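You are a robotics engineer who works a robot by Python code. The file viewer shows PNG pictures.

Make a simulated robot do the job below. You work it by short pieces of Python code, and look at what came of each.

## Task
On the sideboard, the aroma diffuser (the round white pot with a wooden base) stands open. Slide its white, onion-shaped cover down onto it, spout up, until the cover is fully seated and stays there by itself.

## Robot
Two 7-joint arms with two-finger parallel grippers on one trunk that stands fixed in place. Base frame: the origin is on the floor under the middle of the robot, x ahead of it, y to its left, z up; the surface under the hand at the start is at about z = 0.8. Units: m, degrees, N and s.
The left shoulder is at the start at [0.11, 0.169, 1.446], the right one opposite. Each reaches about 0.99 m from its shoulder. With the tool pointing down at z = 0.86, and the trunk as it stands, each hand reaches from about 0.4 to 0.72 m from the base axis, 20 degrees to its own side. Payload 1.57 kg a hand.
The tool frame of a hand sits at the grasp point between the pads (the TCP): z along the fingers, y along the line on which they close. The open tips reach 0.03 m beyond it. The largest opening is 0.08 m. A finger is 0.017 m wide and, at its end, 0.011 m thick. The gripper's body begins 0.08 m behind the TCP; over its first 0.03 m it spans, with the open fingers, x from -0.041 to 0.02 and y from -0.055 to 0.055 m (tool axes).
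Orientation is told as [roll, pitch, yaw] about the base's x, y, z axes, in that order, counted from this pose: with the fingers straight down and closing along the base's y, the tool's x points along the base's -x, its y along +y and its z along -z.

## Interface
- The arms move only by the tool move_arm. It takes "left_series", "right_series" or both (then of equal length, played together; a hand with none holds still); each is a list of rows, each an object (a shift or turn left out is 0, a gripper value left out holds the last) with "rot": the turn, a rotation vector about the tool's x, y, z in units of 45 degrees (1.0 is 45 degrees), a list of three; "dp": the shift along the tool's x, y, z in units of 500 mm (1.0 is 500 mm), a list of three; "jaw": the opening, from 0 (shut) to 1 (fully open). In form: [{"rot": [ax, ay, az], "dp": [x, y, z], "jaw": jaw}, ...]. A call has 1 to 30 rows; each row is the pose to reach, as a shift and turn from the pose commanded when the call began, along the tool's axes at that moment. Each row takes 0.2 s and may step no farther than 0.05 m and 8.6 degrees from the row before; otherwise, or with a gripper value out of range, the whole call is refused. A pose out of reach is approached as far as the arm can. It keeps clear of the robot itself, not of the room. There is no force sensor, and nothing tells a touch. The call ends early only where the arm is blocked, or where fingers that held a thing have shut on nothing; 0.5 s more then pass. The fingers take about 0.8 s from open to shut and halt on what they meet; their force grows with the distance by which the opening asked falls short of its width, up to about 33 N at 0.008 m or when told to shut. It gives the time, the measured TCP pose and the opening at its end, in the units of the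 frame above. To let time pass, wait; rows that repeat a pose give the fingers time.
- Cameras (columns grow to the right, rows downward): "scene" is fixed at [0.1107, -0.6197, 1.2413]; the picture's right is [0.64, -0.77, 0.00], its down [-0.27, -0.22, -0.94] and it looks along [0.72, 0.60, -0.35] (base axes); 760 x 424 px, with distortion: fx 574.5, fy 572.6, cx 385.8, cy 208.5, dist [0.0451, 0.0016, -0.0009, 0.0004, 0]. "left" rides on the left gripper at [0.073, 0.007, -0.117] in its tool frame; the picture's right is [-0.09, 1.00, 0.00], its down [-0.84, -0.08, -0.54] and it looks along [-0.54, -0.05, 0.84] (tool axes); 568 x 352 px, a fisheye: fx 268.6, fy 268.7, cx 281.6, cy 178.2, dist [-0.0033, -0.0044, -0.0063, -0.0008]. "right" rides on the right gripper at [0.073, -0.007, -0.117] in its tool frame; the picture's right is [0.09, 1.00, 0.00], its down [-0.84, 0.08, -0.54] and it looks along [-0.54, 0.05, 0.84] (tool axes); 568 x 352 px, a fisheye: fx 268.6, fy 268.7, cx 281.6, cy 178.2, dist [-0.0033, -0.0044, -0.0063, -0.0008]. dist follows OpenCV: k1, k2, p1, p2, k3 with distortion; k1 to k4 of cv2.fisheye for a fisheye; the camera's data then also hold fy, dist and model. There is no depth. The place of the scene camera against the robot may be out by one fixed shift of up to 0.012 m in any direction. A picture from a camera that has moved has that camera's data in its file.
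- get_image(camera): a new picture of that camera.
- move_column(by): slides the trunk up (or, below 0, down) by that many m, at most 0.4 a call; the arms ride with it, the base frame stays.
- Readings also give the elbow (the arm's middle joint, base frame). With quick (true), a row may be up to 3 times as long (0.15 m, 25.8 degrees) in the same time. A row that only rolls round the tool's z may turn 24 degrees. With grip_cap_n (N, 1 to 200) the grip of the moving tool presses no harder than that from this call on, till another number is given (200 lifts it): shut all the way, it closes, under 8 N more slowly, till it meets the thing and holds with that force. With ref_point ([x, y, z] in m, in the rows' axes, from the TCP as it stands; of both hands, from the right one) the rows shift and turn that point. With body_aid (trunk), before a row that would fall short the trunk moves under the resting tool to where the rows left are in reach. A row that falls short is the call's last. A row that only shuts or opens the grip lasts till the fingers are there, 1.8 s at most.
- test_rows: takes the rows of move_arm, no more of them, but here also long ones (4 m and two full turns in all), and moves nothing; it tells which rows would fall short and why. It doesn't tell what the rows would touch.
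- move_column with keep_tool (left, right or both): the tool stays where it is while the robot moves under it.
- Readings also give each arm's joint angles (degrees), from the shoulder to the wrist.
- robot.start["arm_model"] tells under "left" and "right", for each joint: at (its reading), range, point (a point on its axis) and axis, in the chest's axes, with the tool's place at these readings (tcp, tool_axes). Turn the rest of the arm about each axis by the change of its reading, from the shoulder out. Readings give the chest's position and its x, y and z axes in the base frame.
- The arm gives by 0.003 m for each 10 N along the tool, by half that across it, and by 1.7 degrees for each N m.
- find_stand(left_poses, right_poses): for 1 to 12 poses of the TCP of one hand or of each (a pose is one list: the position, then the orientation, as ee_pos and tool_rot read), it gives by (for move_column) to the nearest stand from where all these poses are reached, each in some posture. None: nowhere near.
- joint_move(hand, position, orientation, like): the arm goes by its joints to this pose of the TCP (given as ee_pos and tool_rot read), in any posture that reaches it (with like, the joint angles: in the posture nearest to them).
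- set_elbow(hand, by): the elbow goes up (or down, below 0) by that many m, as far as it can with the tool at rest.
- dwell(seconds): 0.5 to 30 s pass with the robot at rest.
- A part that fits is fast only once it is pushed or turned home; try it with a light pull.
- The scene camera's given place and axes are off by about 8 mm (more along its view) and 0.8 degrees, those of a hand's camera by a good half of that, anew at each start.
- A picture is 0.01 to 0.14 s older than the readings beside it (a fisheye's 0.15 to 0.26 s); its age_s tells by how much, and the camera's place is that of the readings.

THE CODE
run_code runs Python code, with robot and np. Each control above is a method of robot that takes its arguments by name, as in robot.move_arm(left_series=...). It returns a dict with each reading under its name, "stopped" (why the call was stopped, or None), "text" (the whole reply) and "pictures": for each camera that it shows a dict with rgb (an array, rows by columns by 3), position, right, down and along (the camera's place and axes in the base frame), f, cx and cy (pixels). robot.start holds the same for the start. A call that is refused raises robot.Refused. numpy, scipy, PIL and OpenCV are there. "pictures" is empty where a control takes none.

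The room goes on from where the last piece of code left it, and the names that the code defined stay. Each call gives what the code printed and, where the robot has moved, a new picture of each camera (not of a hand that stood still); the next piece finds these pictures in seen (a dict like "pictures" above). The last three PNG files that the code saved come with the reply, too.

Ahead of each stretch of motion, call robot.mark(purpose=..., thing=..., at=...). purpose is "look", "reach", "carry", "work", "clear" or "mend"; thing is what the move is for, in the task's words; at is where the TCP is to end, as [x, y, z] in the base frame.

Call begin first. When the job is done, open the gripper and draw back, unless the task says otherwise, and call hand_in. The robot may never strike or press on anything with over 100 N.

Request:
begin()

```text
The code runs in /workdir/runs/start0.
t: 0.0
left_ee_pos: [0.7231, 0.0712, 1.0478]
left_tool_rot: [0.2, 0.2, 0.1]
left_grip_width: 0.0801
left_joint angles: [-1.8, 33.4, -5.1, -2.0, 1.7, -30.7, 12.0]
left_elbow: [0.5327, 0.1092, 1.3365]
right_ee_pos: [0.5848, -0.4072, 1.178]
right_tool_rot: [0.2, 0.1, -0.2]
right_grip_width: 0.0801
right_joint angles: [80.3, 36.7, -33.0, 5.5, 21.1, -39.6, -5.2]
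right_elbow: [0.3901, -0.3875, 1.3965]
trunk travel left (down, up): [-0.759, 0.131]
chest position: [0.0061, -0.0014, 1.3587]
chest axes: [[1.0, 0.0004, -0.0033], [-0.0004, 1.0, 0.0011], [0.0033, -0.0011, 1.0]]
at 0 s; pictures: scene, right, left
```

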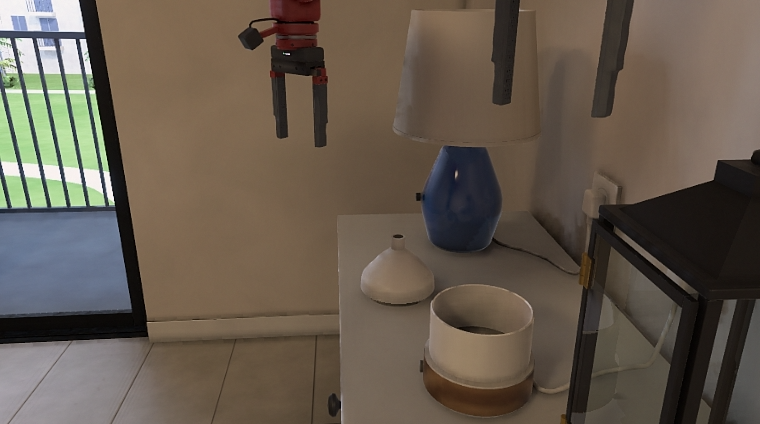

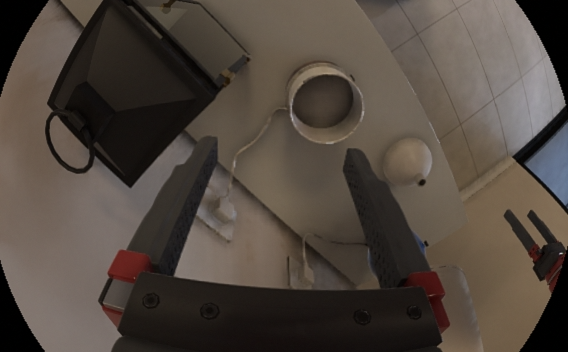

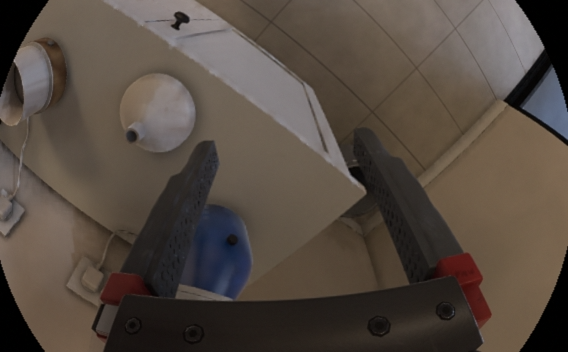

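```python
import numpy as np, cv2
from PIL import Image
S=robot.start
print(S.keys())
for k,v in S['pictures'].items():
    print(k,{a:(b if a!='rgb' else b.shape) for a,b in v.items()})
print(S['arm_model'])
def crop(p,box,sc,name):
    im=Image.fromarray(p['rgb'] if isinstance(p,dict) else p).crop(box)
    im=im.resize((im.width*sc,im.height*sc),Image.BICUBIC); im.save(name)
P0=S['pictures']
crop(P0['scene'],(340,210,560,424),5,'a.png')
crop(P0['right'],(270,45,450,205),6,'b.png')
crop(P0['left'],(0,20,220,170),5,'c.png')
```

```text
dict_keys(['stopped', 'text', 't', 'left_ee_pos', 'left_tool_rot', 'left_grip_width', 'left_joint angles', 'left_elbow', 'right_ee_pos', 'right_tool_rot', 'right_grip_width', 'right_joint angles', 'right_elbow', 'trunk travel left (down, up)', 'chest position', 'chest axes', 'pictures', 'arm_model'])
scene {'position': array([ 0.1107, -0.6197,  1.2413]), 'right': array([ 0.6387, -0.7695,  0.    ]), 'down': array([-0.2664, -0.2211, -0.9381]), 'along': array([ 0.7219,  0.5992, -0.3462]), 'f': 574.5, 'cx': 385.8, 'cy': 208.5, 'fy': 572.6, 'dist': array([ 0.0451,  0.0016, -0.0009,  0.0004,  0.    ]), 'model': 'radial', 'age_s': 0.02, 'rgb': (424, 760, 3)}
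right {'position': array([ 0.5114, -0.4148,  1.2952]), 'right': array([-0.0909,  0.9958,  0.0021]), 'down': array([0.837 , 0.0753, 0.5419]), 'along': array([ 0.5395,  0.0511, -0.8404]), 'f': 268.6, 'cx': 281.6, 'cy': 178.2, 'fy': 268.7, 'dist': array([-0.0033, -0.0044, -0.0063, -0.0008]), 'model': 'fisheye', 'age_s': 0.232, 'rgb': (352, 568, 3)}
left {'position': array([0.6504, 0.0762, 1.1672]), 'right': array([0.0904, 0.9959, 0.0011]), 'down': array([ 0.8384, -0.0767,  0.5397]), 'along': array([ 0.5376, -0.0478, -0.8419]), 'f': 268.6, 'cx': 281.6, 'cy': 178.2, 'fy': 268.7, 'dist': array([-0.0033, -0.0044, -0.0063, -0.0008]), 'model': 'fisheye', 'age_s': 0.21, 'rgb': (352, 568, 3)}
{'left': {'at': [-1.75, 33.43, -5.09, -1.98, 1.75, -30.7, 11.97], 'range': [[-141.0, 141.0], [-24.0, 37.0], [-36.0, 36.0], [-17.0, 37.0], [-164.0, 164.0], [-39.0, 39.0], [-172.0, 172.0]], 'point': [[0.1052, 0.1709, 0.0857], [0.1904, 0.1682, -0.0697], [0.3032, 0.1596, -0.0488], [0.5264, 0.1121, -0.0194], [0.5827, 0.1003, -0.017], [0.7147, 0.0727, -0.0914], [0.715, 0.0727, -0.1514]], 'axis': [[-0.0033, 0.0011, 1.0], [-0.0918, -2.9986, 0.0029], [-0.3632, 0.013, 1.9667], [-0.8158, -3.9139, -0.1248], [-0.9778, 0.2052, -0.0417], [-0.6159, -2.9361, -0.0021], [-0.0051, 0.0004, 1.0]], 'slides': [False, False, False, False, False, False, False], 'tcp': [0.7158, 0.0726, -0.3064], 'tool_axes': [[-1.0, -0.0021, -0.0051], [-0.0021, 1.0, -0.0004], [0.0051, -0.0004, -1.0]]}, 'right': {'at': [80.31, 36.71, -32.96, 5.51, 21.07, -39.58, -5.16], 'range': [[-141.0, 141.0], [-24.0, 37.0], [-36.0, 36.0], [-17.0, 37.0], [-164.0, 164.0], [-39.0, 39.0], [-172.0, 172.0]], 'point': [[0.1052, -0.1678, 0.0861], [0.1208, -0.2563, -0.0614], [0.1683, -0.349, -0.0247], [0.3847, -0.3885, 0.0388], [0.4349, -0.3931, 0.0668], [0.5755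, -0.406, 0.0386], [0.5758, -0.406, -0.0214]], 'axis': [[0.0033, -0.0011, -1.0], [-2.9571, -0.5052, -0.0092], [0.1221, -0.6801, -1.8768], [-1.0356, -3.6536, 1.2566], [0.8706, -0.0798, 0.4855], [-0.2735, -2.9875, -0.0003], [0.0056, -0.0004, -1.0]], 'slides': [False, False, False, False, False, False, False], 'tcp': [0.5767, -0.4061, -0.1764], 'tool_axes': [[-1.0, 0.0013, -0.0056], [0.0013, 1.0, -0.0004], [0.0056, -0.0004, -1.0]]}}
at 0 s; pictures: a.png, b.png, c.png
```

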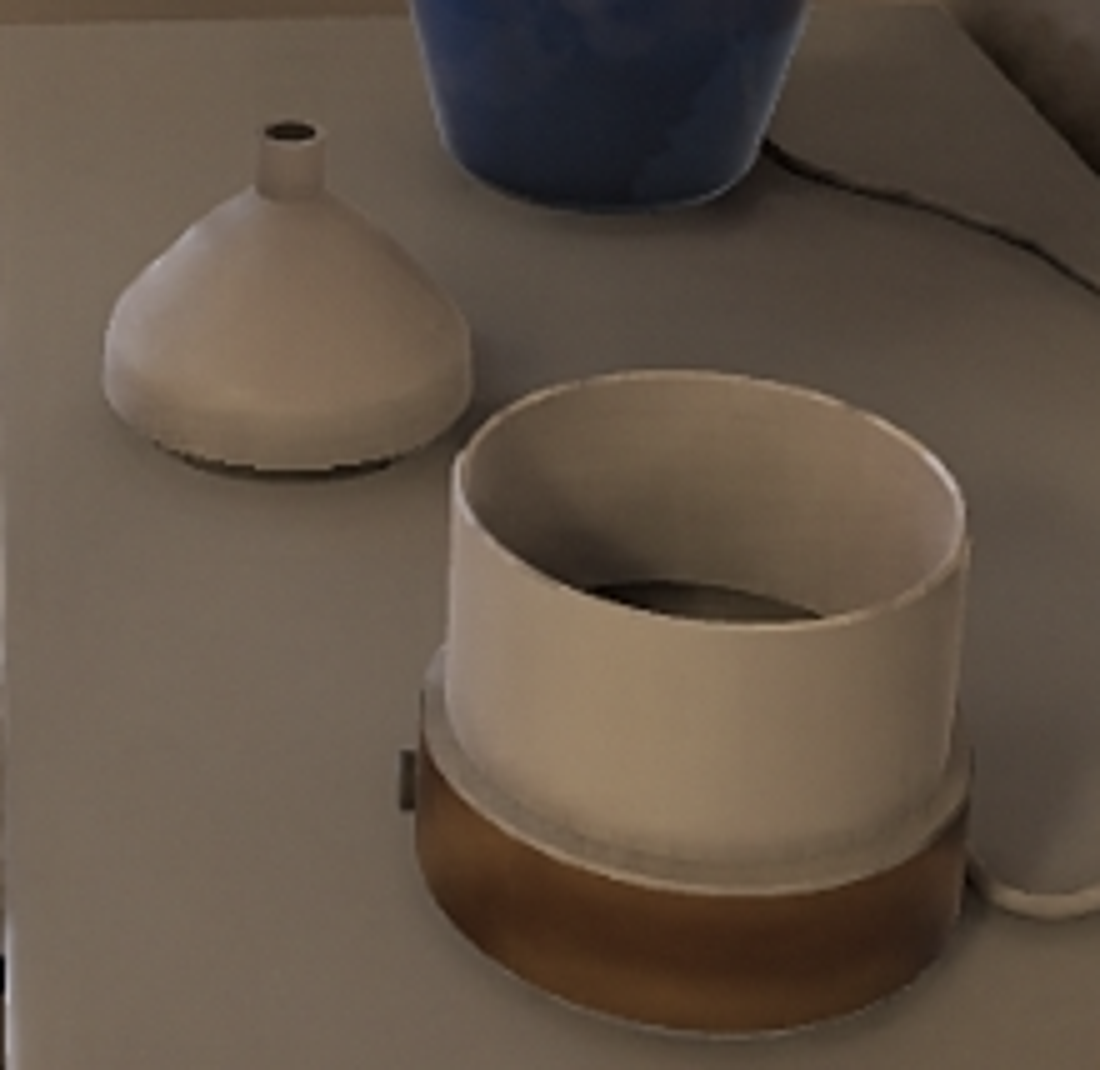

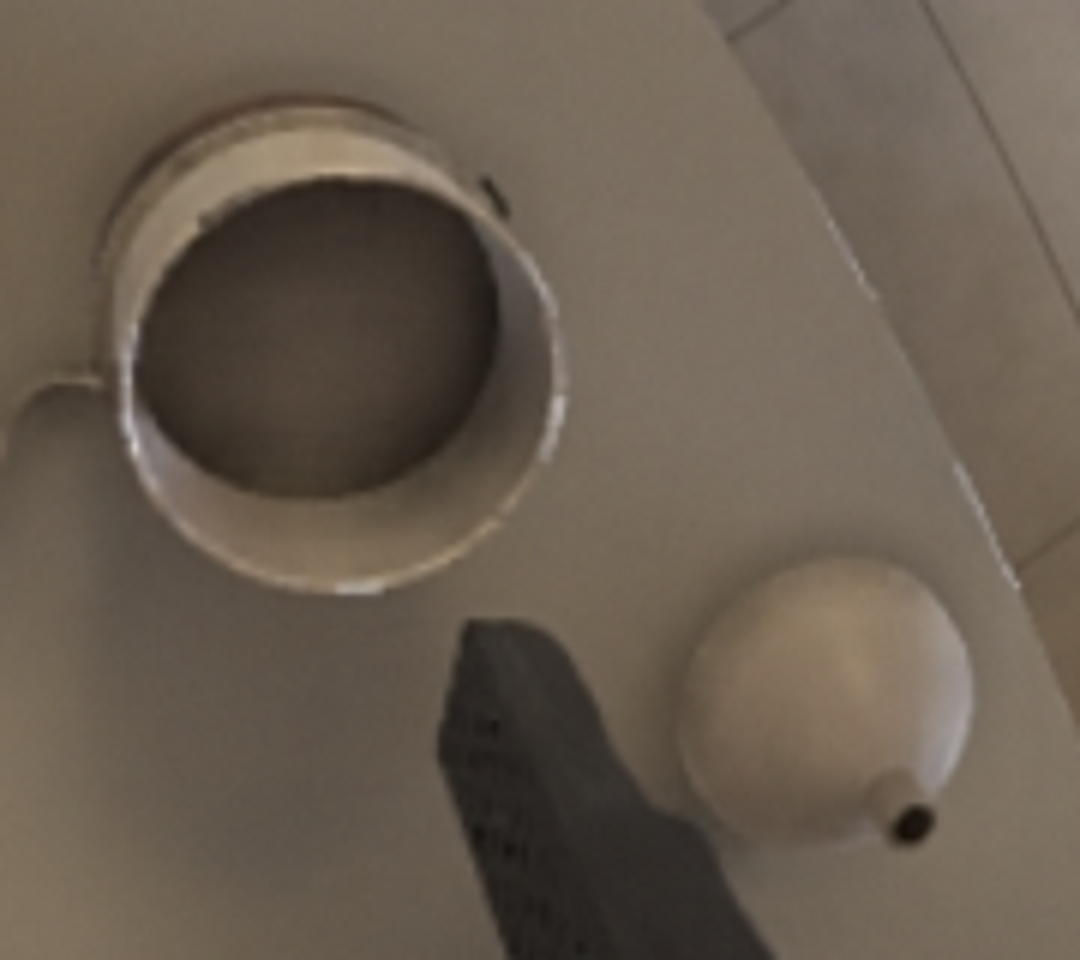

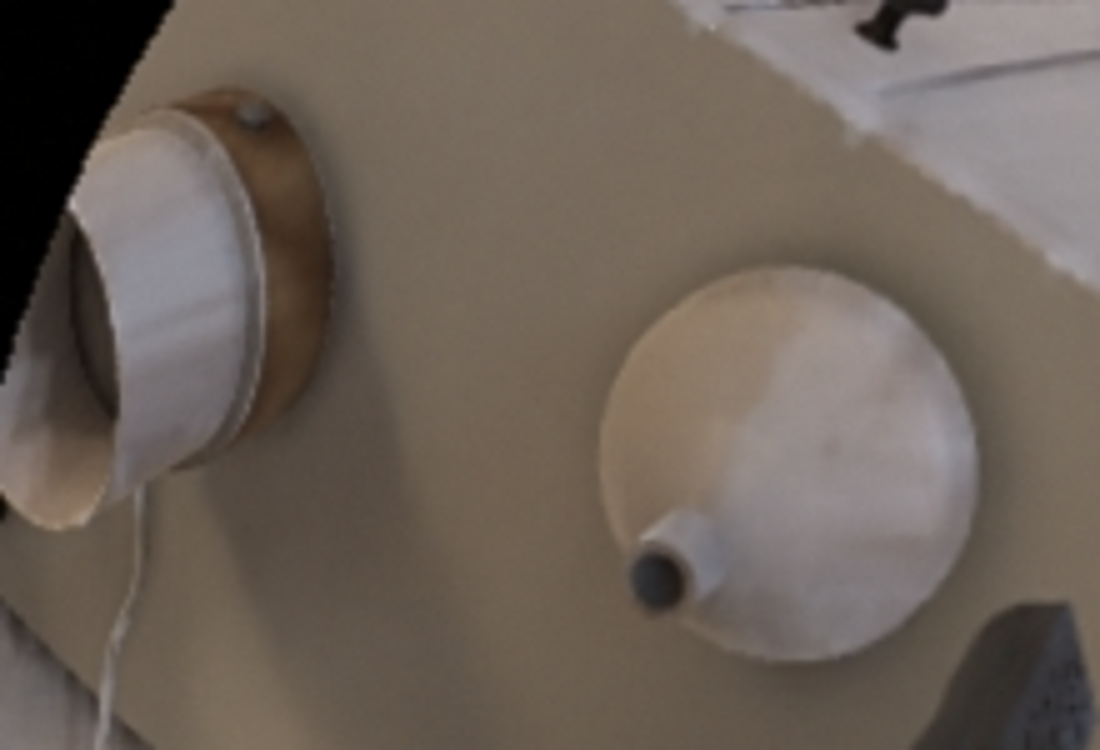

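```python
from scipy.optimize import least_squares
from scipy.spatial.transform import Rotation as Rot
def KD(p): return np.array([[p['f'],0,p['cx']],[0,p['fy'],p['cy']],[0,0,1.]]),np.array(p['dist'],float)
def Rc(p):
    R=np.array([p['right'],p['down'],p['along']],float)
    u,s,vt=np.linalg.svd(R); return u@vt
def ray(p,uv):
    K,D=KD(p); uv=np.array(uv,float).reshape(-1,1,2)
    n=cv2.fisheye.undistortPoints(uv,K,D) if p['model']=='fisheye' else cv2.undistortPoints(uv,K,D)
    n=n.reshape(-1,2); d=np.c_[n,np.ones(len(n))]@Rc(p)
    return d/np.linalg.norm(d,axis=1)[:,None]
def proj(p,X):
    K,D=KD(p); X=np.array(X,float).reshape(-1,3); c=((X-p['position'])@Rc(p).T)
    if p['model']=='fisheye':
        r=np.hypot(c[:,0],c[:,1]); th=np.arctan2(r,c[:,2]); td=th*(1+D[0]*th**2+D[1]*th**4+D[2]*th**6+D[3]*th**8)
        return np.c_[K[0,0]*td*c[:,0]/r+K[0,2],K[1,1]*td*c[:,1]/r+K[1,2]]
    return cv2.projectPoints(c,np.zeros(3),np.zeros(3),K,D)[0].reshape(-1,2)
def tri(obs):
    A=np.zeros((3,3));b=np.zeros(3)
    for p,uv in obs:
        d=ray(p,uv)[0];M=np.eye(3)-np.outer(d,d);A+=M;b+=M@p['position']
    X=np.linalg.solve(A,b)
    return X,[np.round(proj(p,X)[0]-uv,1) for p,uv in obs]
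def onz(p,uv,z):
    d=ray(p,uv);t=(z-p['position'][2])/d[:,2];return p['position']+d*t[:,None]
def cp(box,sc,pts): return (np.array(pts,float)+.5)/sc-.5+np.array(box[:2])
bs,br,bl=(340,210),(270,45),(0,20)
sp={'scene':cp(bs,5,(290,131)),'right':cp(br,6,(912,824)),'left':cp(bl,5,(657,577))}
for c in [('scene','right'),('scene','left'),('left','right'),('scene','right','left')]:
    print(c,tri([(P0[k],sp[k]) for k in c]))
rim={'scene':cp(bs,5,[(455,475),(480,429),(550,390),(660,371),(760,380),(860,412),(930,457),(964,515),(945,567),(880,610),(760,628),(650,616),(550,580),(480,525)]),
'right':cp(br,6,[(124,400),(135,330),(205,222),(330,176),(430,192),(520,262),(561,370),(545,455),(495,524),(420,574),(350,588),(260,577),(175,525),(135,455)]),
'left':cp(bl,5,[(72,205),(100,260),(118,340),(120,420),(108,490),(85,521),(55,528),(15,510)])}
def circ_res(p,pts,c,r):
    X=onz(p,pts,c[2]); return np.hypot(X[:,0]-c[0],X[:,1]-c[1])-r
for c in [('scene','right'),('scene','left'),('left','right'),('scene','right','left')]:
    r=least_squares(lambda q:np.concatenate([circ_res(P0[k],rim[k],q[:3],q[3]) for k in c]),[.62,-.33,.9,.055])
    print(c,r.x,np.std(r.fun))
```

```text
('scene', 'right') (array([ 0.75268873, -0.11178162,  0.89375017]), [array([0.6, 0.2]), array([ 0.5, -0.1])])
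('scene', 'left') (array([ 0.74497779, -0.11586527,  0.89725787]), [array([-0.4,  0.3]), array([-0.3,  0.6])])
('left', 'right') (array([ 0.74723966, -0.11626495,  0.89761014]), [array([-0.1,  2.4]), array([ 0.4, -1.5])])
('scene', 'right', 'left') (array([ 0.74700146, -0.11594735,  0.89746089]), [array([ 0.5, -0.2]), array([ 0.5, -1.6]), array([0.1, 2.2])])
('scene', 'right') [ 0.63202646 -0.33164511  0.90286151  0.05722097] 0.0009831579920027238
('scene', 'left') [ 0.6214697  -0.33740012  0.91001975  0.05676894] 0.0013824119348280386
('left', 'right') [ 0.62752144 -0.33415705  0.91243318  0.0554077 ] 0.0022017374708770128
('scene', 'right', 'left') [ 0.62606202 -0.33572351  0.90863759  0.05610303] 0.003207790578907635
at 0 s; pictures: none, as the robot has not moved
```

```python
def avg(cam,n=6):
    ps=[]
    for i in range(n):
        r=robot.get_image(camera=cam); ps.append(r['pictures'][cam])
    p=dict(ps[-1]); p['fl']=np.mean([q['rgb'].astype(float) for q in ps],0); p['rgb']=p['fl'].round().astype(np.uint8); return p
A0={k:avg(k) for k in ['scene','right','left']}
def crop(p,box,sc,name,g=1.6,pts=None):
    a=p['fl'] if 'fl' in p else p['rgb'].astype(float)
    a=a[box[1]:box[3],box[0]:box[2]]
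    a=cv2.resize(a.astype(np.float32),None,fx=sc,fy=sc,interpolation=cv2.INTER_CUBIC)
    a=np.ascontiguousarray(np.clip(a*g,0,255).astype(np.uint8))
    if pts is not None:
        for u in np.array(pts).reshape(-1,2):
            q=(u-np.array(box[:2])+.5)*sc-.5
            if np.all(np.abs(q)<1e4): cv2.circle(a,(int(round(q[0])),int(round(q[1]))),1,(255,0,0),-1)
    Image.fromarray(a).save(name)
crop(A0['scene'],(0,0,760,424),2,'a.png')
crop(A0['scene'],(350,225,445,315),11,'b.png')
crop(A0['right'],(0,0,568,352),3,'c.png')
for yaw in [0,30,-30]:
    print(yaw,robot.find_stand(right_poses=[[.747,-.116,.905,0,0,yaw],[.747,-.116,1.04,0,0,yaw],[.627,-.335,1.04,0,0,yaw],[.627,-.335,.98,0,0,yaw]])['text'])
```

```text
0 by: None
30 by: None
-30 by: None
at 0 s; pictures: scene, a.png, b.png, c.png
```

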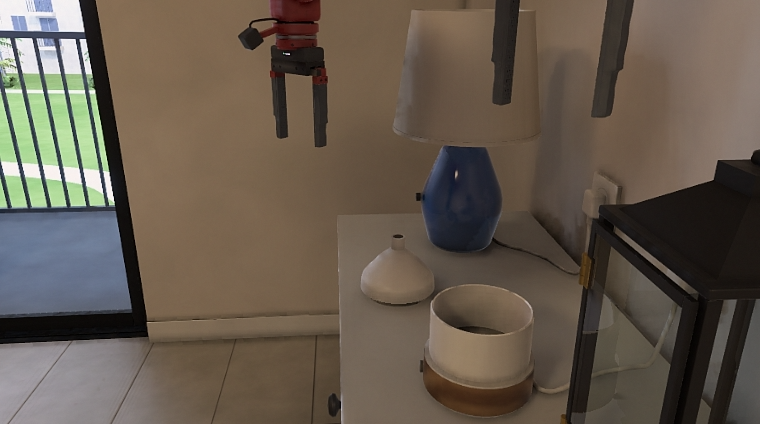

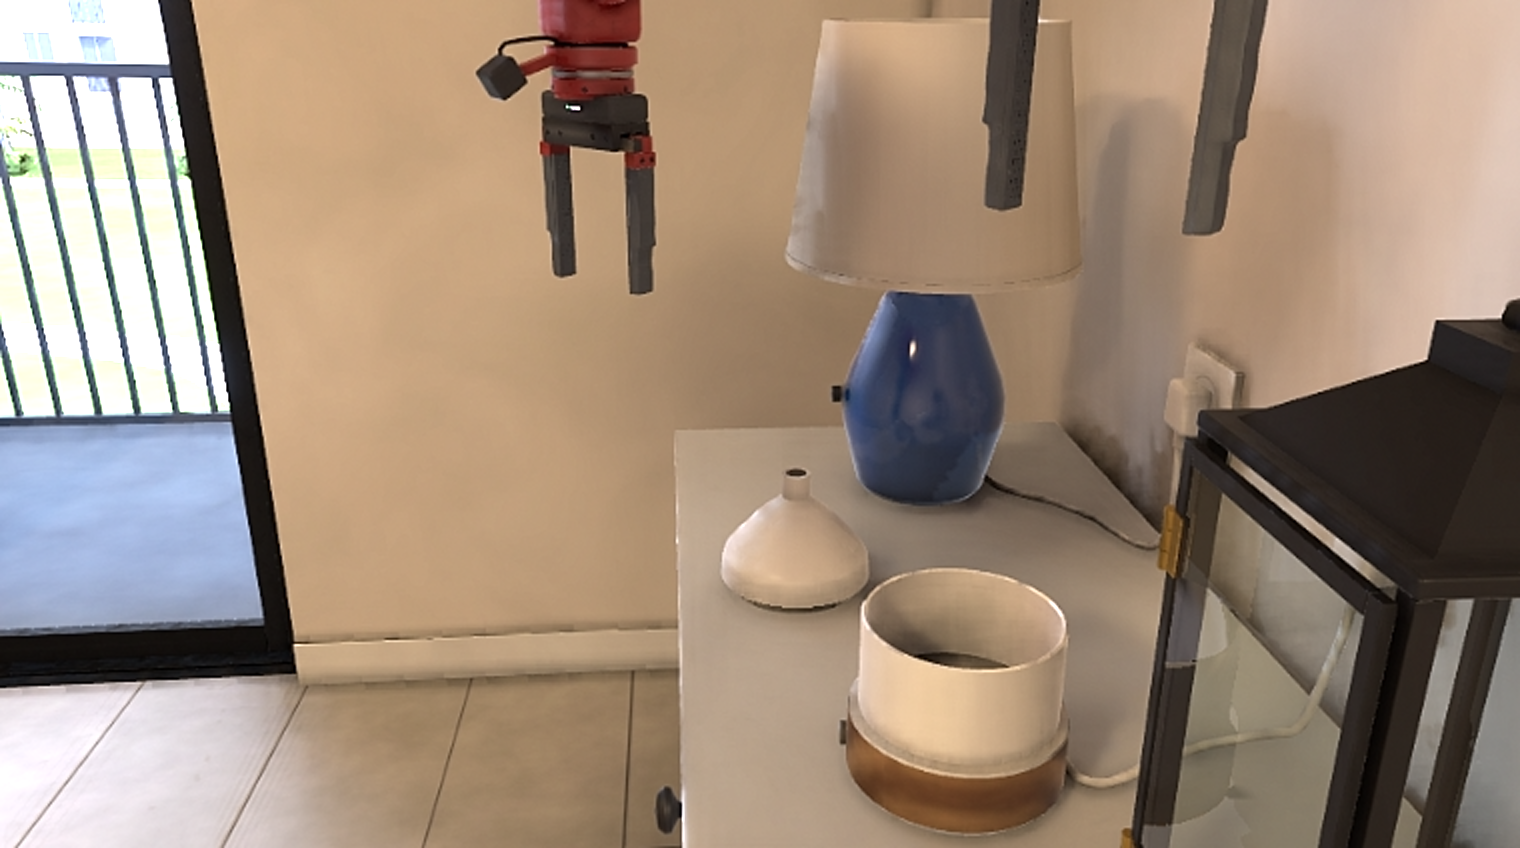

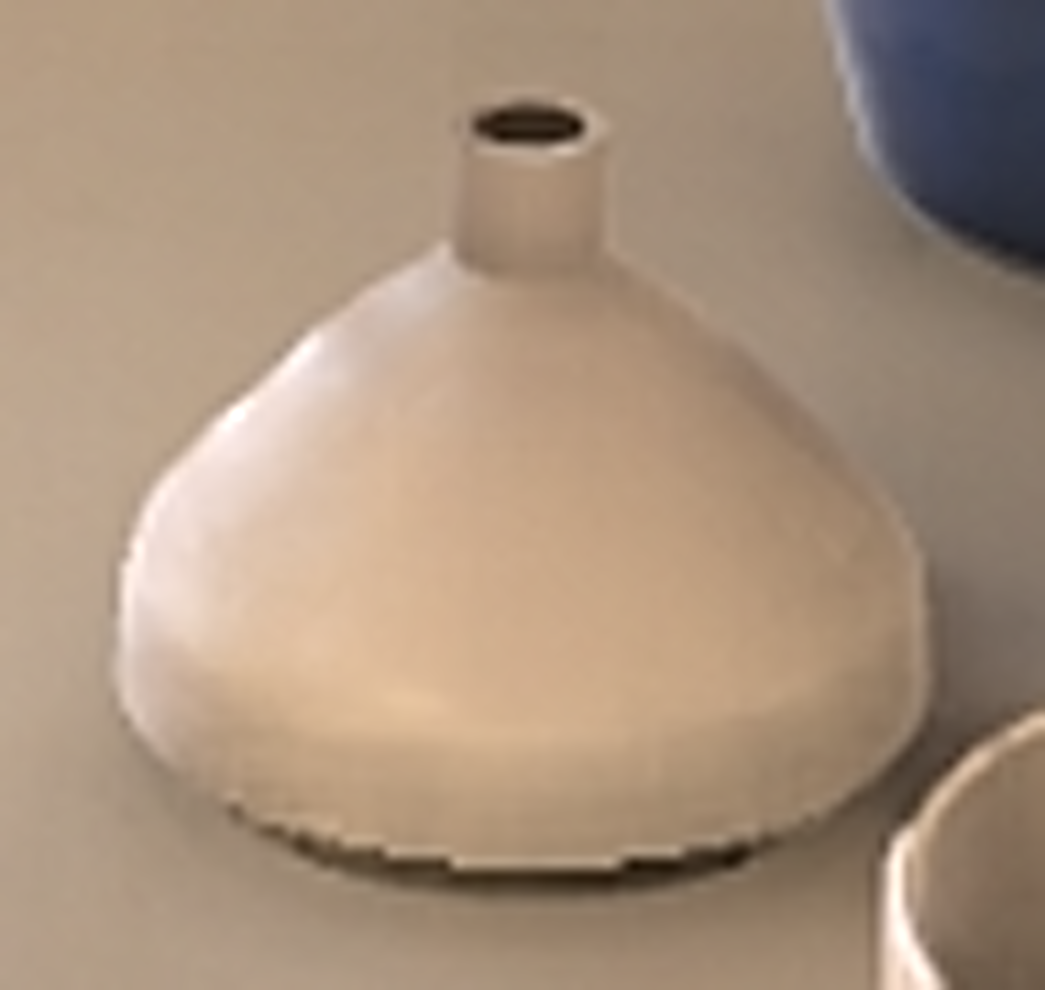

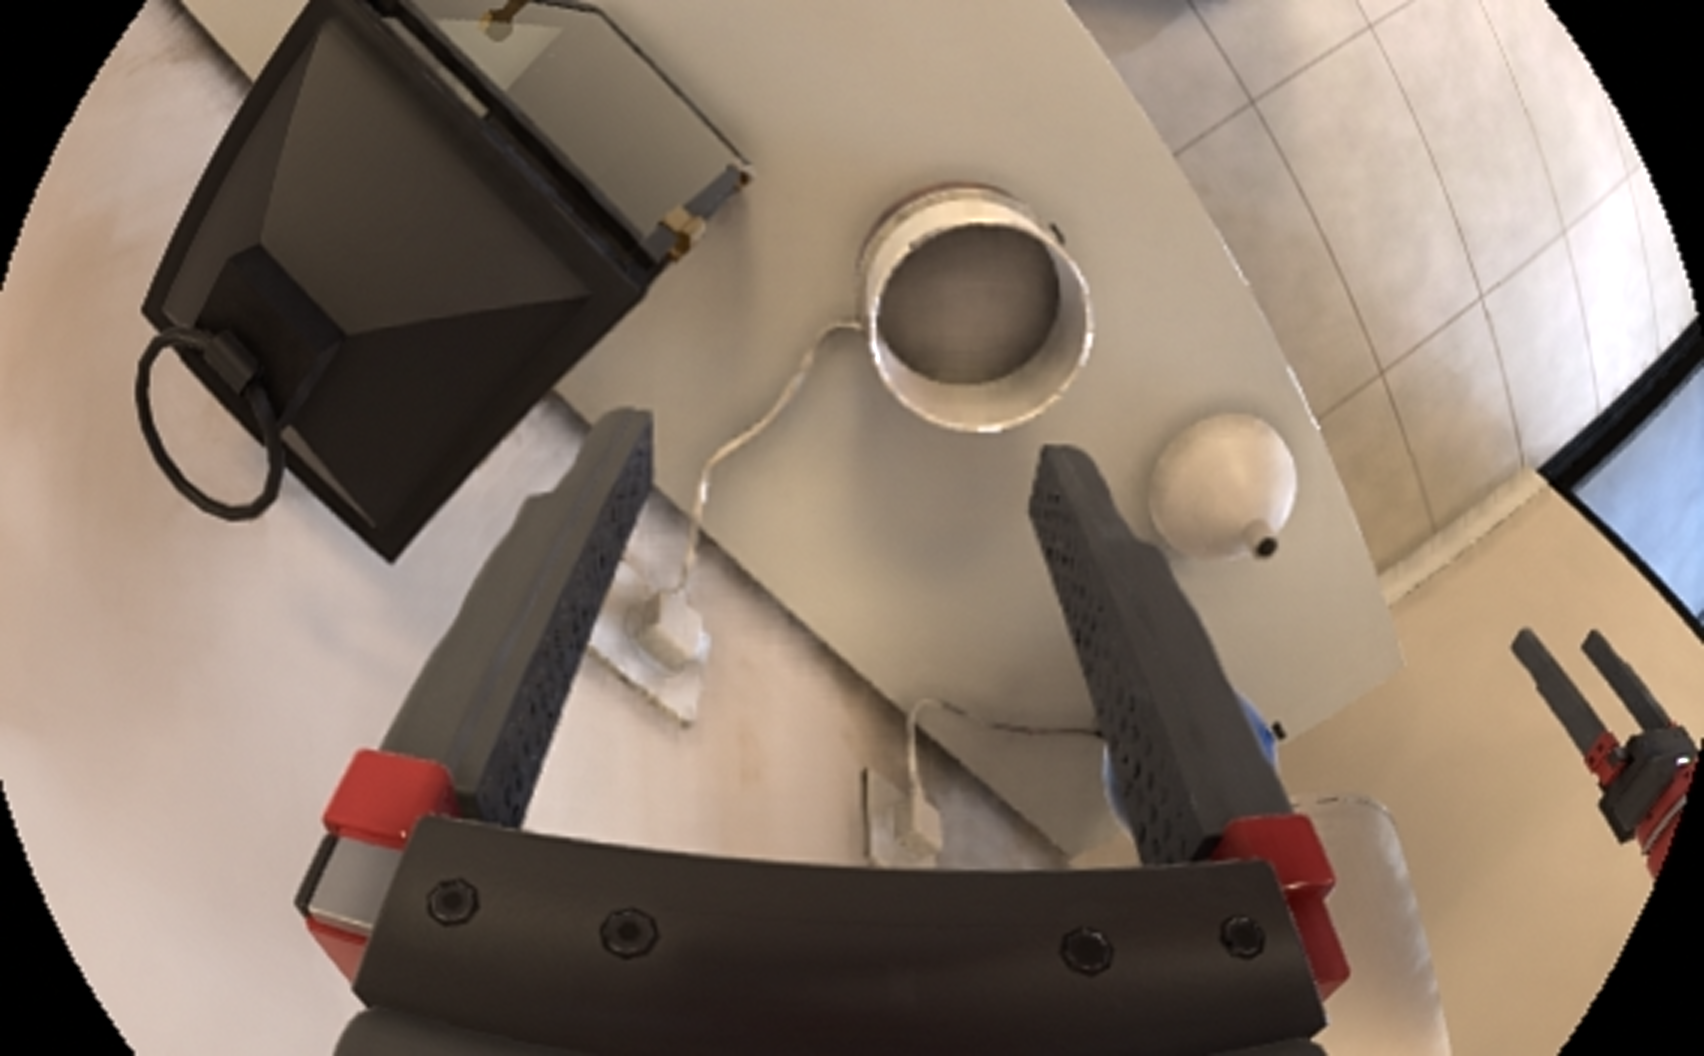

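```python
for h in ['right','left']:
  for ps in [[.747,-.116,.908],[.747,-.116,.96],[.747,-.116,1.04],[.69,-.22,1.04],[.627,-.335,1.04],[.627,-.335,1.0]]:
    print(h,ps,robot.find_stand(**{h+'_poses':[ps+[0,0,0]]})['text'])
R0=np.diag([-1.,1,-1])
def Rt(rpy): return Rot.from_euler('xyz',rpy,degrees=True).as_matrix()@R0
def rowto(p0,Ra,p,Rb,jaw=None):
    r={'dp':list(map(float,Ra.T@(np.array(p)-p0)/.5)),'rot':list(map(float,Rot.from_matrix(Ra.T@Rb).as_rotvec(degrees=True)/45))}
    if jaw is not None: r['jaw']=float(jaw)
    return r
for h in ['right','left']:
    p0=np.array(S[h+'_ee_pos']);Ra=Rt(S[h+'_tool_rot'])
    rows=[rowto(p0,Ra,p,R0) for p in [[.747,-.116,.96],[.747,-.116,.908],[.747,-.116,.96],[.69,-.22,1.04],[.627,-.335,1.04],[.627,-.335,.99]]]
    print(h,robot.test_rows(**{h+'_series':rows})['text'])
```

```text
right [0.747, -0.116, 0.908] by: None
right [0.747, -0.116, 0.96] by: None
right [0.747, -0.116, 1.04] by: None
right [0.69, -0.22, 1.04] by: 0.0
right [0.627, -0.335, 1.04] by: 0.0
right [0.627, -0.335, 1.0] by: 0.0
left [0.747, -0.116, 0.908] by: None
left [0.747, -0.116, 0.96] by: None
left [0.747, -0.116, 1.04] by: None
left [0.69, -0.22, 1.04] by: None
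left [0.627, -0.335, 1.04] by: None
left [0.627, -0.335, 1.0] by: None
right right hand would fall short: row 1, 2, 3 (row 1: the arm can't take that pose from this posture; short by 0.047 m and 0.0 degrees; another posture of the arm reaches the last pose; with body_aid the robot looks for a place from which the rows are in reach)
left left hand would fall short: row 1, 2, 3, 4, 5, 6 (row 1: the arm can't take that pose from this posture; short by 0.197 m and 0.0 degrees; no clear posture reaches the last pose from here; it does with the tool turned by [-21.0, -21.0, 0.0] degrees about the base axes; with body_aid the robot looks for a place from which the rows are in reach)
at 0 s; pictures: scene
```

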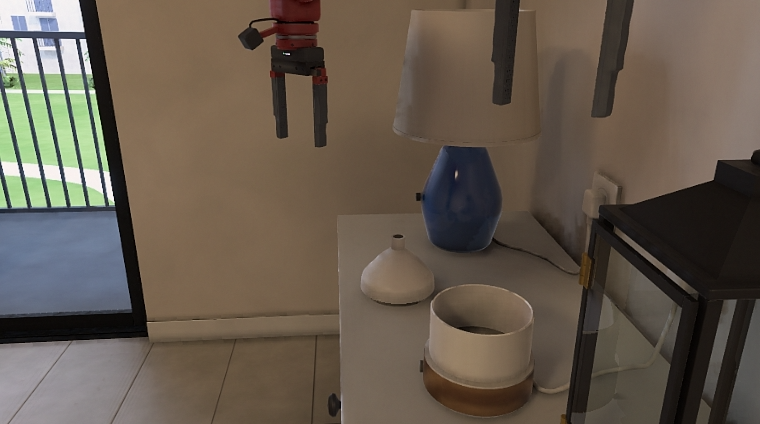

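```python
p0=np.array(S['right_ee_pos']);Ra=Rt(S['right_tool_rot'])
for tilt in [10,15,20,25,30,35]:
    Rg=Rt([0,-tilt,0]);Rp=Rt([0,-tilt,-25])
    rows=[rowto(p0,Ra,p,R) for p,R in [([.72,-.116,.97],Rg),([.742,-.116,.903],Rg),([.742,-.116,1.0],Rg),([.69,-.22,1.04],Rg),([.62,-.335,1.04],Rp),([.62,-.335,.97],Rp)]]
    print(tilt,Rg[:,2].round(2),robot.test_rows(right_series=rows)['text'])
sc=A0['scene'];rc=A0['right'];lc=A0['left']
print('corner',tri([(sc,(337.3,215.2)),(rc,(467.5,221)),(lc,(366,192))]))
print('lamp knob',tri([(sc,(418,196.5)),(rc,(426,243.3)),(lc,(231.5,239.5))]))
print('lantern corner',tri([(sc,(599.5,206)),(rc,(214,97))]))
print('lamp base',onz(sc,[(460,252)],.8))
crop(A0['left'],(0,0,568,352),3,'c.png')
crop(A0['scene'],(410,275,545,424),7,'a.png')
crop(A0['right'],(275,50,375,150),10,'b.png')
```

```text
10 [ 0.17  0.   -0.98] right hand would fall short: row 1, 5 (row 1: joint 3, 6 at its end (1 is at the shoulder); short by 0.301 m and 9.0 degrees; another posture of the arm reaches the last pose; with body_aid the robot looks for a place from which the rows are in reach)
15 [ 0.26  0.   -0.97] right hand would fall short: row 1, 2, 3 (row 1: joint 3, 6 at its end (1 is at the shoulder); short by 0.321 m and 13.0 degrees; another posture of the arm reaches the last pose; with body_aid the robot looks for a place from which the rows are in reach)
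20 [ 0.34  0.   -0.94] right hand would fall short: row 1, 2, 3, 4, 5, 6 (row 1: joint 3, 6 at its end (1 is at the shoulder); short by 0.331 m and 17.0 degrees; another posture of the arm reaches the last pose; with body_aid the robot looks for a place from which the rows are in reach)
25 [ 0.42  0.   -0.91] right hand would fall short: row 1, 2, 3, 4, 5, 6 (row 1: joint 3, 6 at its end (1 is at the shoulder); short by 0.339 m and 22.0 degrees; another posture of the arm reaches the last pose; with body_aid the robot looks for a place from which the rows are in reach)
30 [ 0.5   0.   -0.87] right hand would fall short: row 1, 2, 3, 4, 5, 6 (row 1: joint 3, 6 at its end (1 is at the shoulder); short by 0.343 m and 27.0 degrees; another posture of the arm reaches the last pose; with body_aid the robot looks for a place from which the rows are in reach)
35 [ 0.57  0.   -0.82] right hand would fall short: row 1, 2, 3, 4, 5, 6 (row 1: joint 3, 6 at its end (1 is at the shoulder); short by 0.348 m and 32.0 degrees; another posture of the arm reaches the last pose; with body_aid the robot looks for a place from which the rows are in reach)
corner (array([0.93286268, 0.19931458, 0.79770404]), [array([-0.3,  0.7]), array([ 0.5, -0.6]), array([-0.6,  2.1])])
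lamp knob (array([ 0.92451372, -0.02155595,  0.89443944]), [array([-0.1, -0.7]), array([-0.4, -0.6]), array([0.3, 0.3])])
lantern corner (array([ 0.57580617, -0.46643895,  1.07525974]), [array([-0.1,  0. ]), array([-0.1,  0.1])])
lamp base [[ 0.93960409 -0.10895082  0.8       ]]
at 0 s; pictures: scene, c.png, a.png, b.png
```

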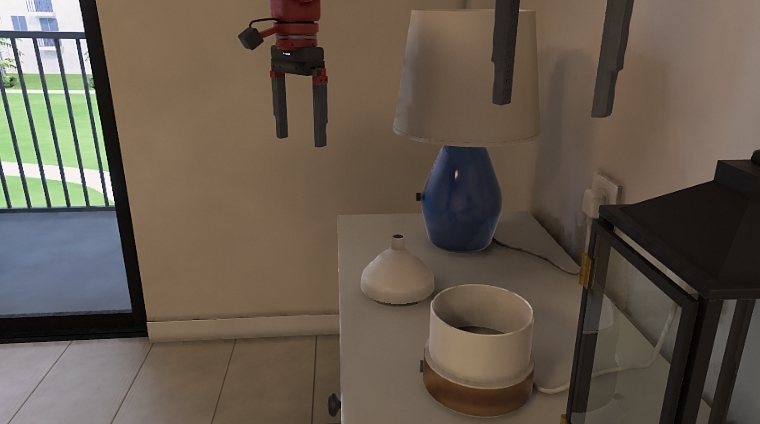

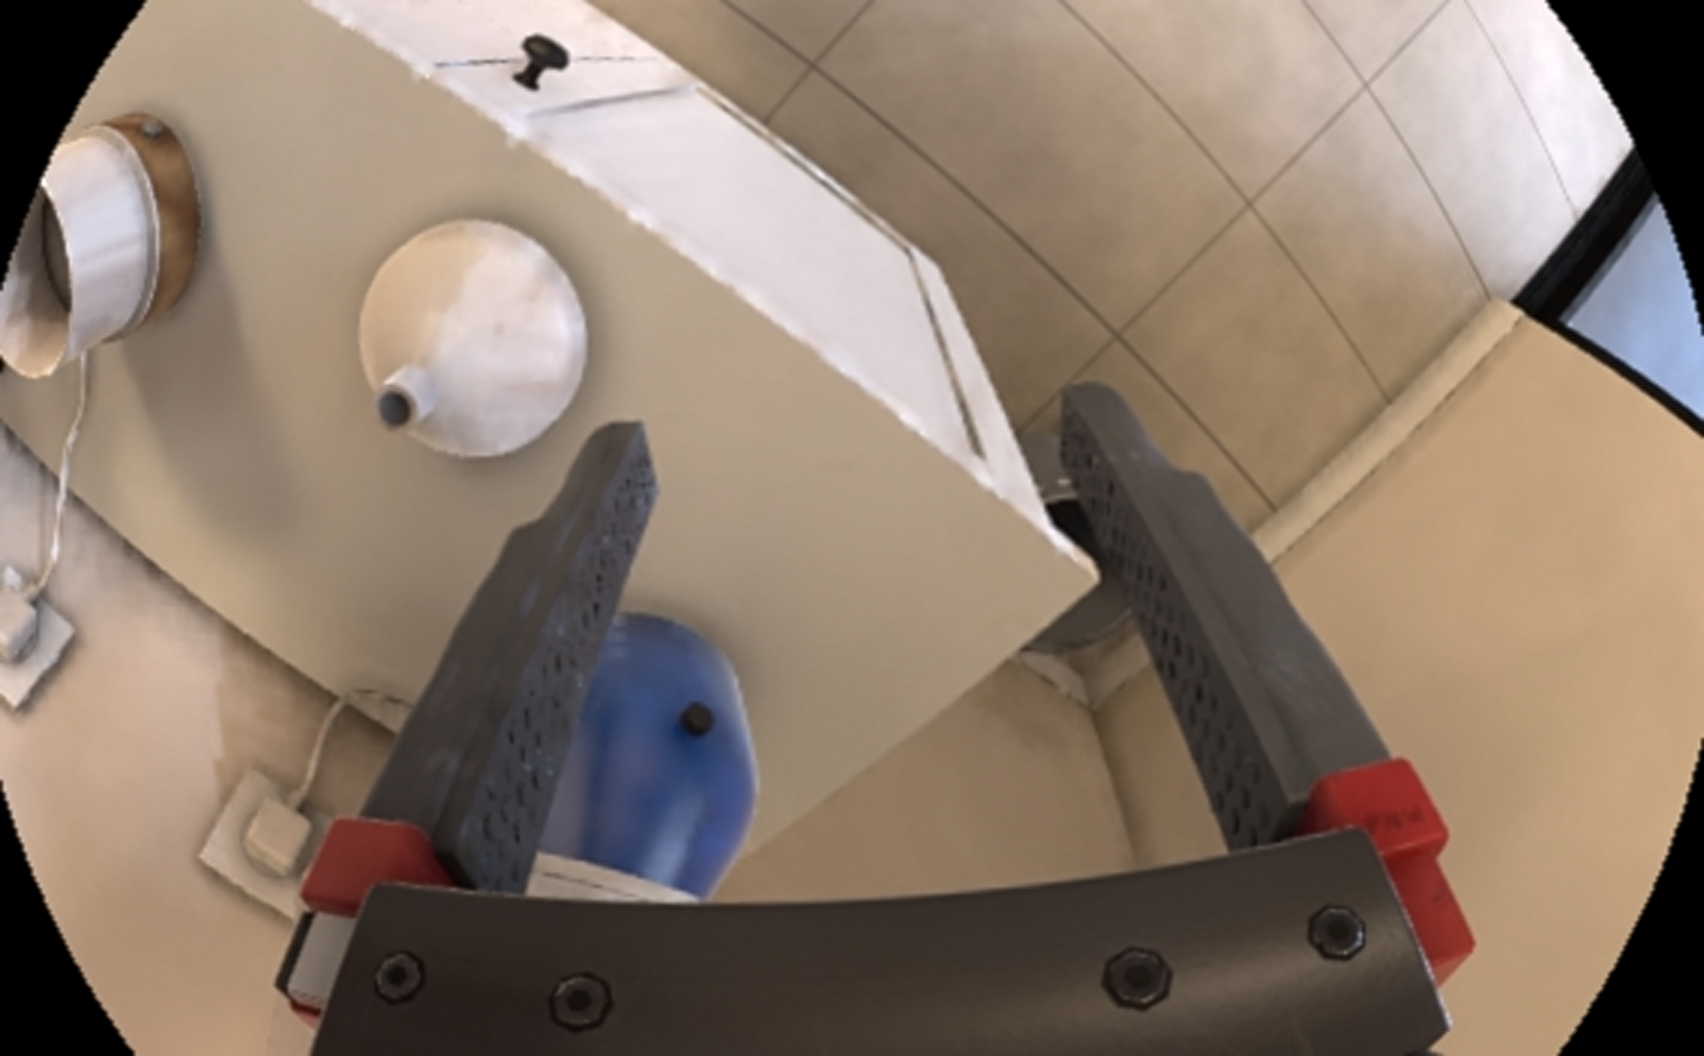

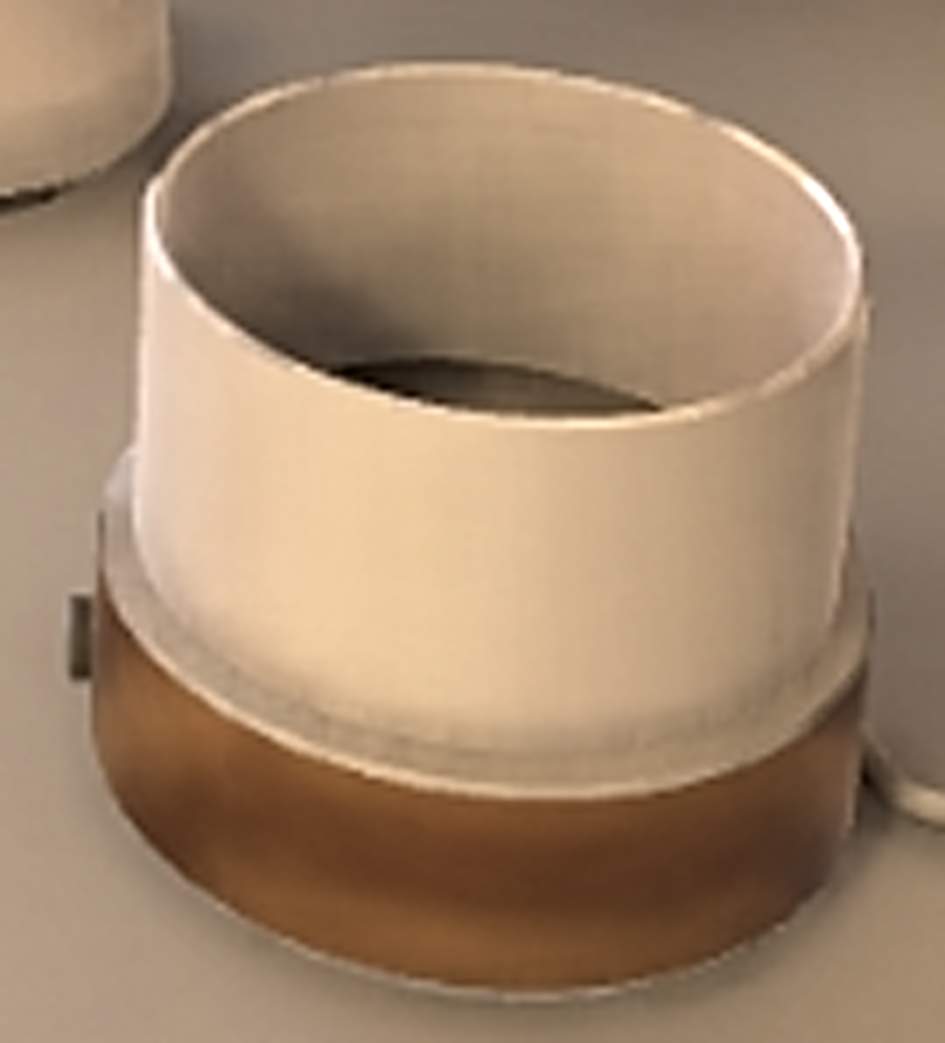

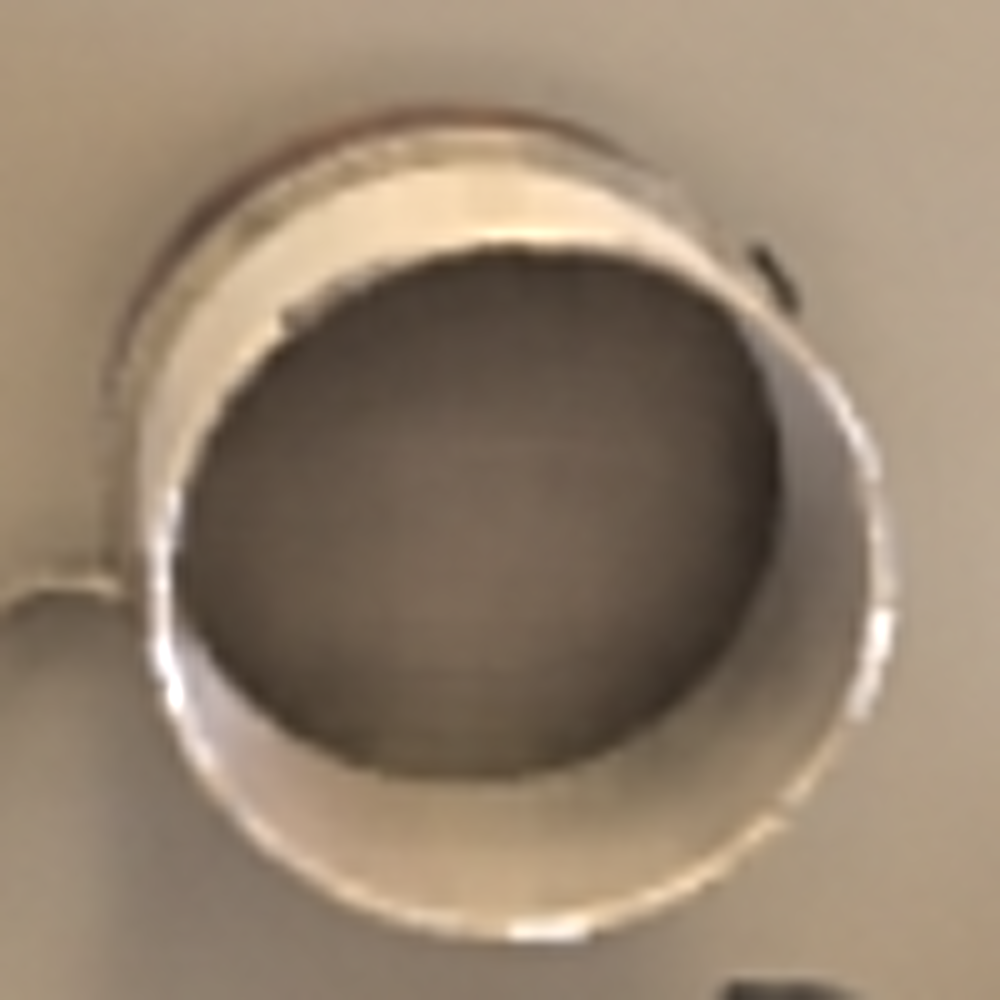

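```python
M=S['arm_model']['right']
Cp=np.array(S['chest position']);Ca=np.array(S['chest axes']).T
def fk(q,M=M,allp=False,dz=0):
    R=np.eye(3);t=np.zeros(3);pts=[]
    for i in range(7):
        a=np.array(M['axis'][i]);p=np.array(M['point'][i]);pts.append(R@p+t)
        Ri=Rot.from_rotvec(a*np.radians(q[i]-M['at'][i])).as_matrix()
        t=R@(p-Ri@p)+t;R=R@Ri
    P=Cp+[0,0,dz]+Ca@(R@np.array(M['tcp'])+t);Rr=Ca@R@np.array(M['tool_axes']).T
    if allp: return P,Rr,Cp+[0,0,dz]+np.array(pts)@Ca.T
    return P,Rr
lo,hi=np.array(M['range']).T
nrm=np.linalg.norm(M['axis'],axis=1)
def ik(p,R,q0,dz=0):
    def f(q):
        P,Rr=fk(q,dz=dz);return np.r_[(P-p)*1000,Rot.from_matrix(Rr@R.T).as_rotvec(degrees=True)*3,(q-q0)*nrm*.003]
    r=least_squares(f,np.clip(q0,lo+.01,hi-.01),bounds=(lo,hi));return r.x,np.linalg.norm(r.fun[:6])
q0=np.array(M['at'])
for tilt in [0,10,15,20,30,45]:
    for p,yaw in [([.742,-.116,.903],0),([.742,-.116,1.0],0),([.62,-.335,1.04],-25),([.62,-.335,.99],-25)]:
        q,e=ik(np.array(p),Rt([0,-tilt,yaw]),np.array([20,25,-10,10,0,-25,0.]));print(tilt,p,q.round(0),round(e,1))
for tilt in [10,15,20,25]:
  for via in [[.61,-.38,1.1],[.65,-.36,1.12],[.66,-.3,1.06]]:
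    Rg=Rt([0,-tilt,0]);Rp=Rt([0,-tilt,-25])
    rows=[rowto(p0,Ra,p,R) for p,R in [(via,Rt([0,-tilt*.3,0])),([.72,-.116,.97],Rg),([.742,-.116,.903],Rg),([.742,-.116,1.0],Rg),([.69,-.22,1.03],Rg),([.62,-.335,1.03],Rp),([.62,-.335,.98],Rp)]]
    print(tilt,via,robot.test_rows(right_series=rows)['text'])
```

```text
0 [0.742, -0.116, 0.903] [  4.  22.  -5.   9.  -4. -31.   4.] 28.5
0 [0.742, -0.116, 1.0] [  4.  25.  -5.   9.  -2. -36.   4.] 13.2
0 [0.62, -0.335, 1.04] [ 39.  34. -13.  -7.   6. -24.  11.] 0.0
0 [0.62, -0.335, 0.99] [ 40.  32. -15.  -6.   2. -23.  13.] 0.0
10 [0.742, -0.116, 0.903] [  4.  21.  -5.   9.  -5. -29.   4.] 6.4
10 [0.742, -0.116, 1.0] [ 20.  26. -17.   5.  -8. -30.  12.] 0.0
10 [0.62, -0.335, 1.04] [ 47.  36. -22. -10.  10. -18.  15.] 0.0
10 [0.62, -0.335, 0.99] [ 50.  33. -24.  -8.   2. -17.  22.] 0.0
15 [0.742, -0.116, 0.903] [ 15.  21. -13.   7. -14. -26.   9.] 0.0
15 [0.742, -0.116, 1.0] [ 27.  27. -23.   3. -12. -27.  17.] 0.0
15 [0.62, -0.335, 1.04] [ 52.  36. -26. -10.  12. -16.  18.] 0.0
15 [0.62, -0.335, 0.99] [ 54.  33. -28.  -9.   0. -15.  28.] 0.0
20 [0.742, -0.116, 0.903] [ 24.  21. -21.   5. -23. -23.  15.] 0.0
20 [0.742, -0.116, 1.0] [ 33.  26. -28.   2. -16. -25.  22.] 0.0
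20 [0.62, -0.335, 1.04] [ 65.  37. -36.  -8.  12. -16.  27.] 2.4
20 [0.62, -0.335, 0.99] [ 62.  33. -35.  -8.  -5. -14.  38.] 0.0
30 [0.742, -0.116, 0.903] [ 11.  13. -13.  20. -21. -31.  -6.] 0.0
30 [0.742, -0.116, 1.0] [ 43.  25. -35.   1. -30. -21.  32.] 0.0
30 [0.62, -0.335, 1.04] [ 52.  37. -32. -14.   2.  -7.  37.] 0.0
30 [0.62, -0.335, 0.99] [ 54.  32. -36. -14. -36.  -7.  76.] 6.0
45 [0.742, -0.116, 0.903] [  7.  10. -10.  24. -14. -27.  -8.] 0.0
45 [0.742, -0.116, 1.0] [  36.   27.  -36.  -17. -123.  -12.  150.] 1.2
45 [0.62, -0.335, 1.04] [ 57.  35. -30. -17.  42.   5. -13.] 0.0
45 [0.62, -0.335, 0.99] [ 49.  30. -21. -17.  32.   9. -17.] 0.0
10 [0.61, -0.38, 1.1] right hand would fall short: row 2 (row 2: joint 3, 6 at its end (1 is at the shoulder); short by 0.314 m and 7.0 degrees; another posture of the arm reaches the last pose; with body_aid the robot looks for a place from which the rows are in reach)
10 [0.65, -0.36, 1.12] every row is in reach
10 [0.66, -0.3, 1.06] every row is in reach
15 [0.61, -0.38, 1.1] right hand would fall short: row 1, 2, 3, 4 (row 1: joint 3, 6 at its end (1 is at the shoulder); short by 0.027 m and 2.0 degrees; another posture of the arm reaches the last pose; with body_aid the robot looks for a place from which the rows are in reach)
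15 [0.65, -0.36, 1.12] every row is in reach
15 [0.66, -0.3, 1.06] every row is in reach
20 [0.61, -0.38, 1.1] right hand would fall short: row 1, 2, 3, 4, 5, 6, 7 (row 1: joint 3, 6 at its end (1 is at the shoulder); short by 0.04 m and 3.0 degrees; another posture of the arm reaches the last pose; with body_aid the robot looks for a place from which the rows are in reach)
20 [0.65, -0.36, 1.12] every row is in reach
20 [0.66, -0.3, 1.06] every row is in reach
25 [0.61, -0.38, 1.1] right hand would fall short: row 1, 2, 3, 4, 5, 6, 7 (row 1: joint 3, 6 at its end (1 is at the shoulder); short by 0.048 m and 5.0 degrees; another posture of the arm reaches the last pose; with body_aid the robot looks for a place from which the rows are in reach)
25 [0.65, -0.36, 1.12] every row is in reach
25 [0.66, -0.3, 1.06] every row is in reach
at 0 s; pictures: scene
```

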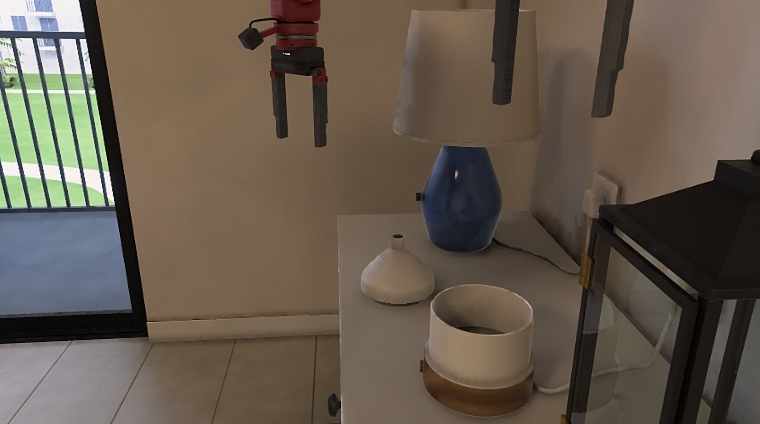

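```python
from scipy.interpolate import PchipInterpolator, CubicSpline
cmd={'p':np.array(S['right_ee_pos']),'e':np.array([0.,0,0]),'jaw':1.0}
def plan(wps,n,jaw=None,ease=True):
    W=np.array([np.r_[cmd['p'],cmd['e']]]+[list(w) for w in wps],float)
    d=np.r_[0,np.cumsum(np.linalg.norm(np.diff(W[:,:3],axis=0),axis=1)+1e-6)];d/=d[-1]
    f=PchipInterpolator(d,W);Ra=Rt(cmd['e']);rows=[]
    for i in range(1,n+1):
        s=i/n; s=(1-np.cos(np.pi*s))/2 if ease else s
        w=f(s); rows.append(rowto(cmd['p'],Ra,w[:3],Rt(w[3:]),None if jaw is None else cmd['jaw']+(jaw-cmd['jaw'])*s))
    return rows,W[-1]
log=[]
def go(wps,n,jaw=None,ease=True,**kw):
    rows,w=plan(wps,n,jaw,ease)
    t=robot.test_rows(right_series=rows)['text']
    if 'every row' not in t: print('NOT MOVED',t); return None
    r=robot.move_arm(right_series=rows,**kw)
    cmd['p']=w[:3].copy();cmd['e']=w[3:].copy()
    if jaw is not None: cmd['jaw']=jaw
    log.append(r); print('cmd',w.round(4)); print({k:r[k] for k in ['stopped','t','right_ee_pos','right_tool_rot','right_grip_width','right_joint angles','right_elbow','chest position']})
    return r
robot.mark(purpose='reach',thing='the white onion-shaped cover',at=[.742,-.116,.908])
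r1=go([[.65,-.325,1.085,0,-5,0]],7)
if r1: A1={k:avg(k) for k in ['scene','right','left']}; crop(A1['right'],(0,0,568,352),3,'c.png')
```

```text
cmd [ 0.65  -0.325  1.085  0.    -5.     0.   ]
{'stopped': None, 't': 2.7, 'right_ee_pos': [0.6494, -0.3239, 1.089], 'right_tool_rot': [0.1, -4.9, 0.0], 'right_grip_width': 0.0801, 'right_joint angles': [72.5, 34.5, -36.4, 2.2, 13.0, -32.5, 2.7], 'right_elbow': [0.4298, -0.3327, 1.3476], 'chest position': [0.0062, -0.0011, 1.3587]}
at 3 s; pictures: scene, right, c.png
```

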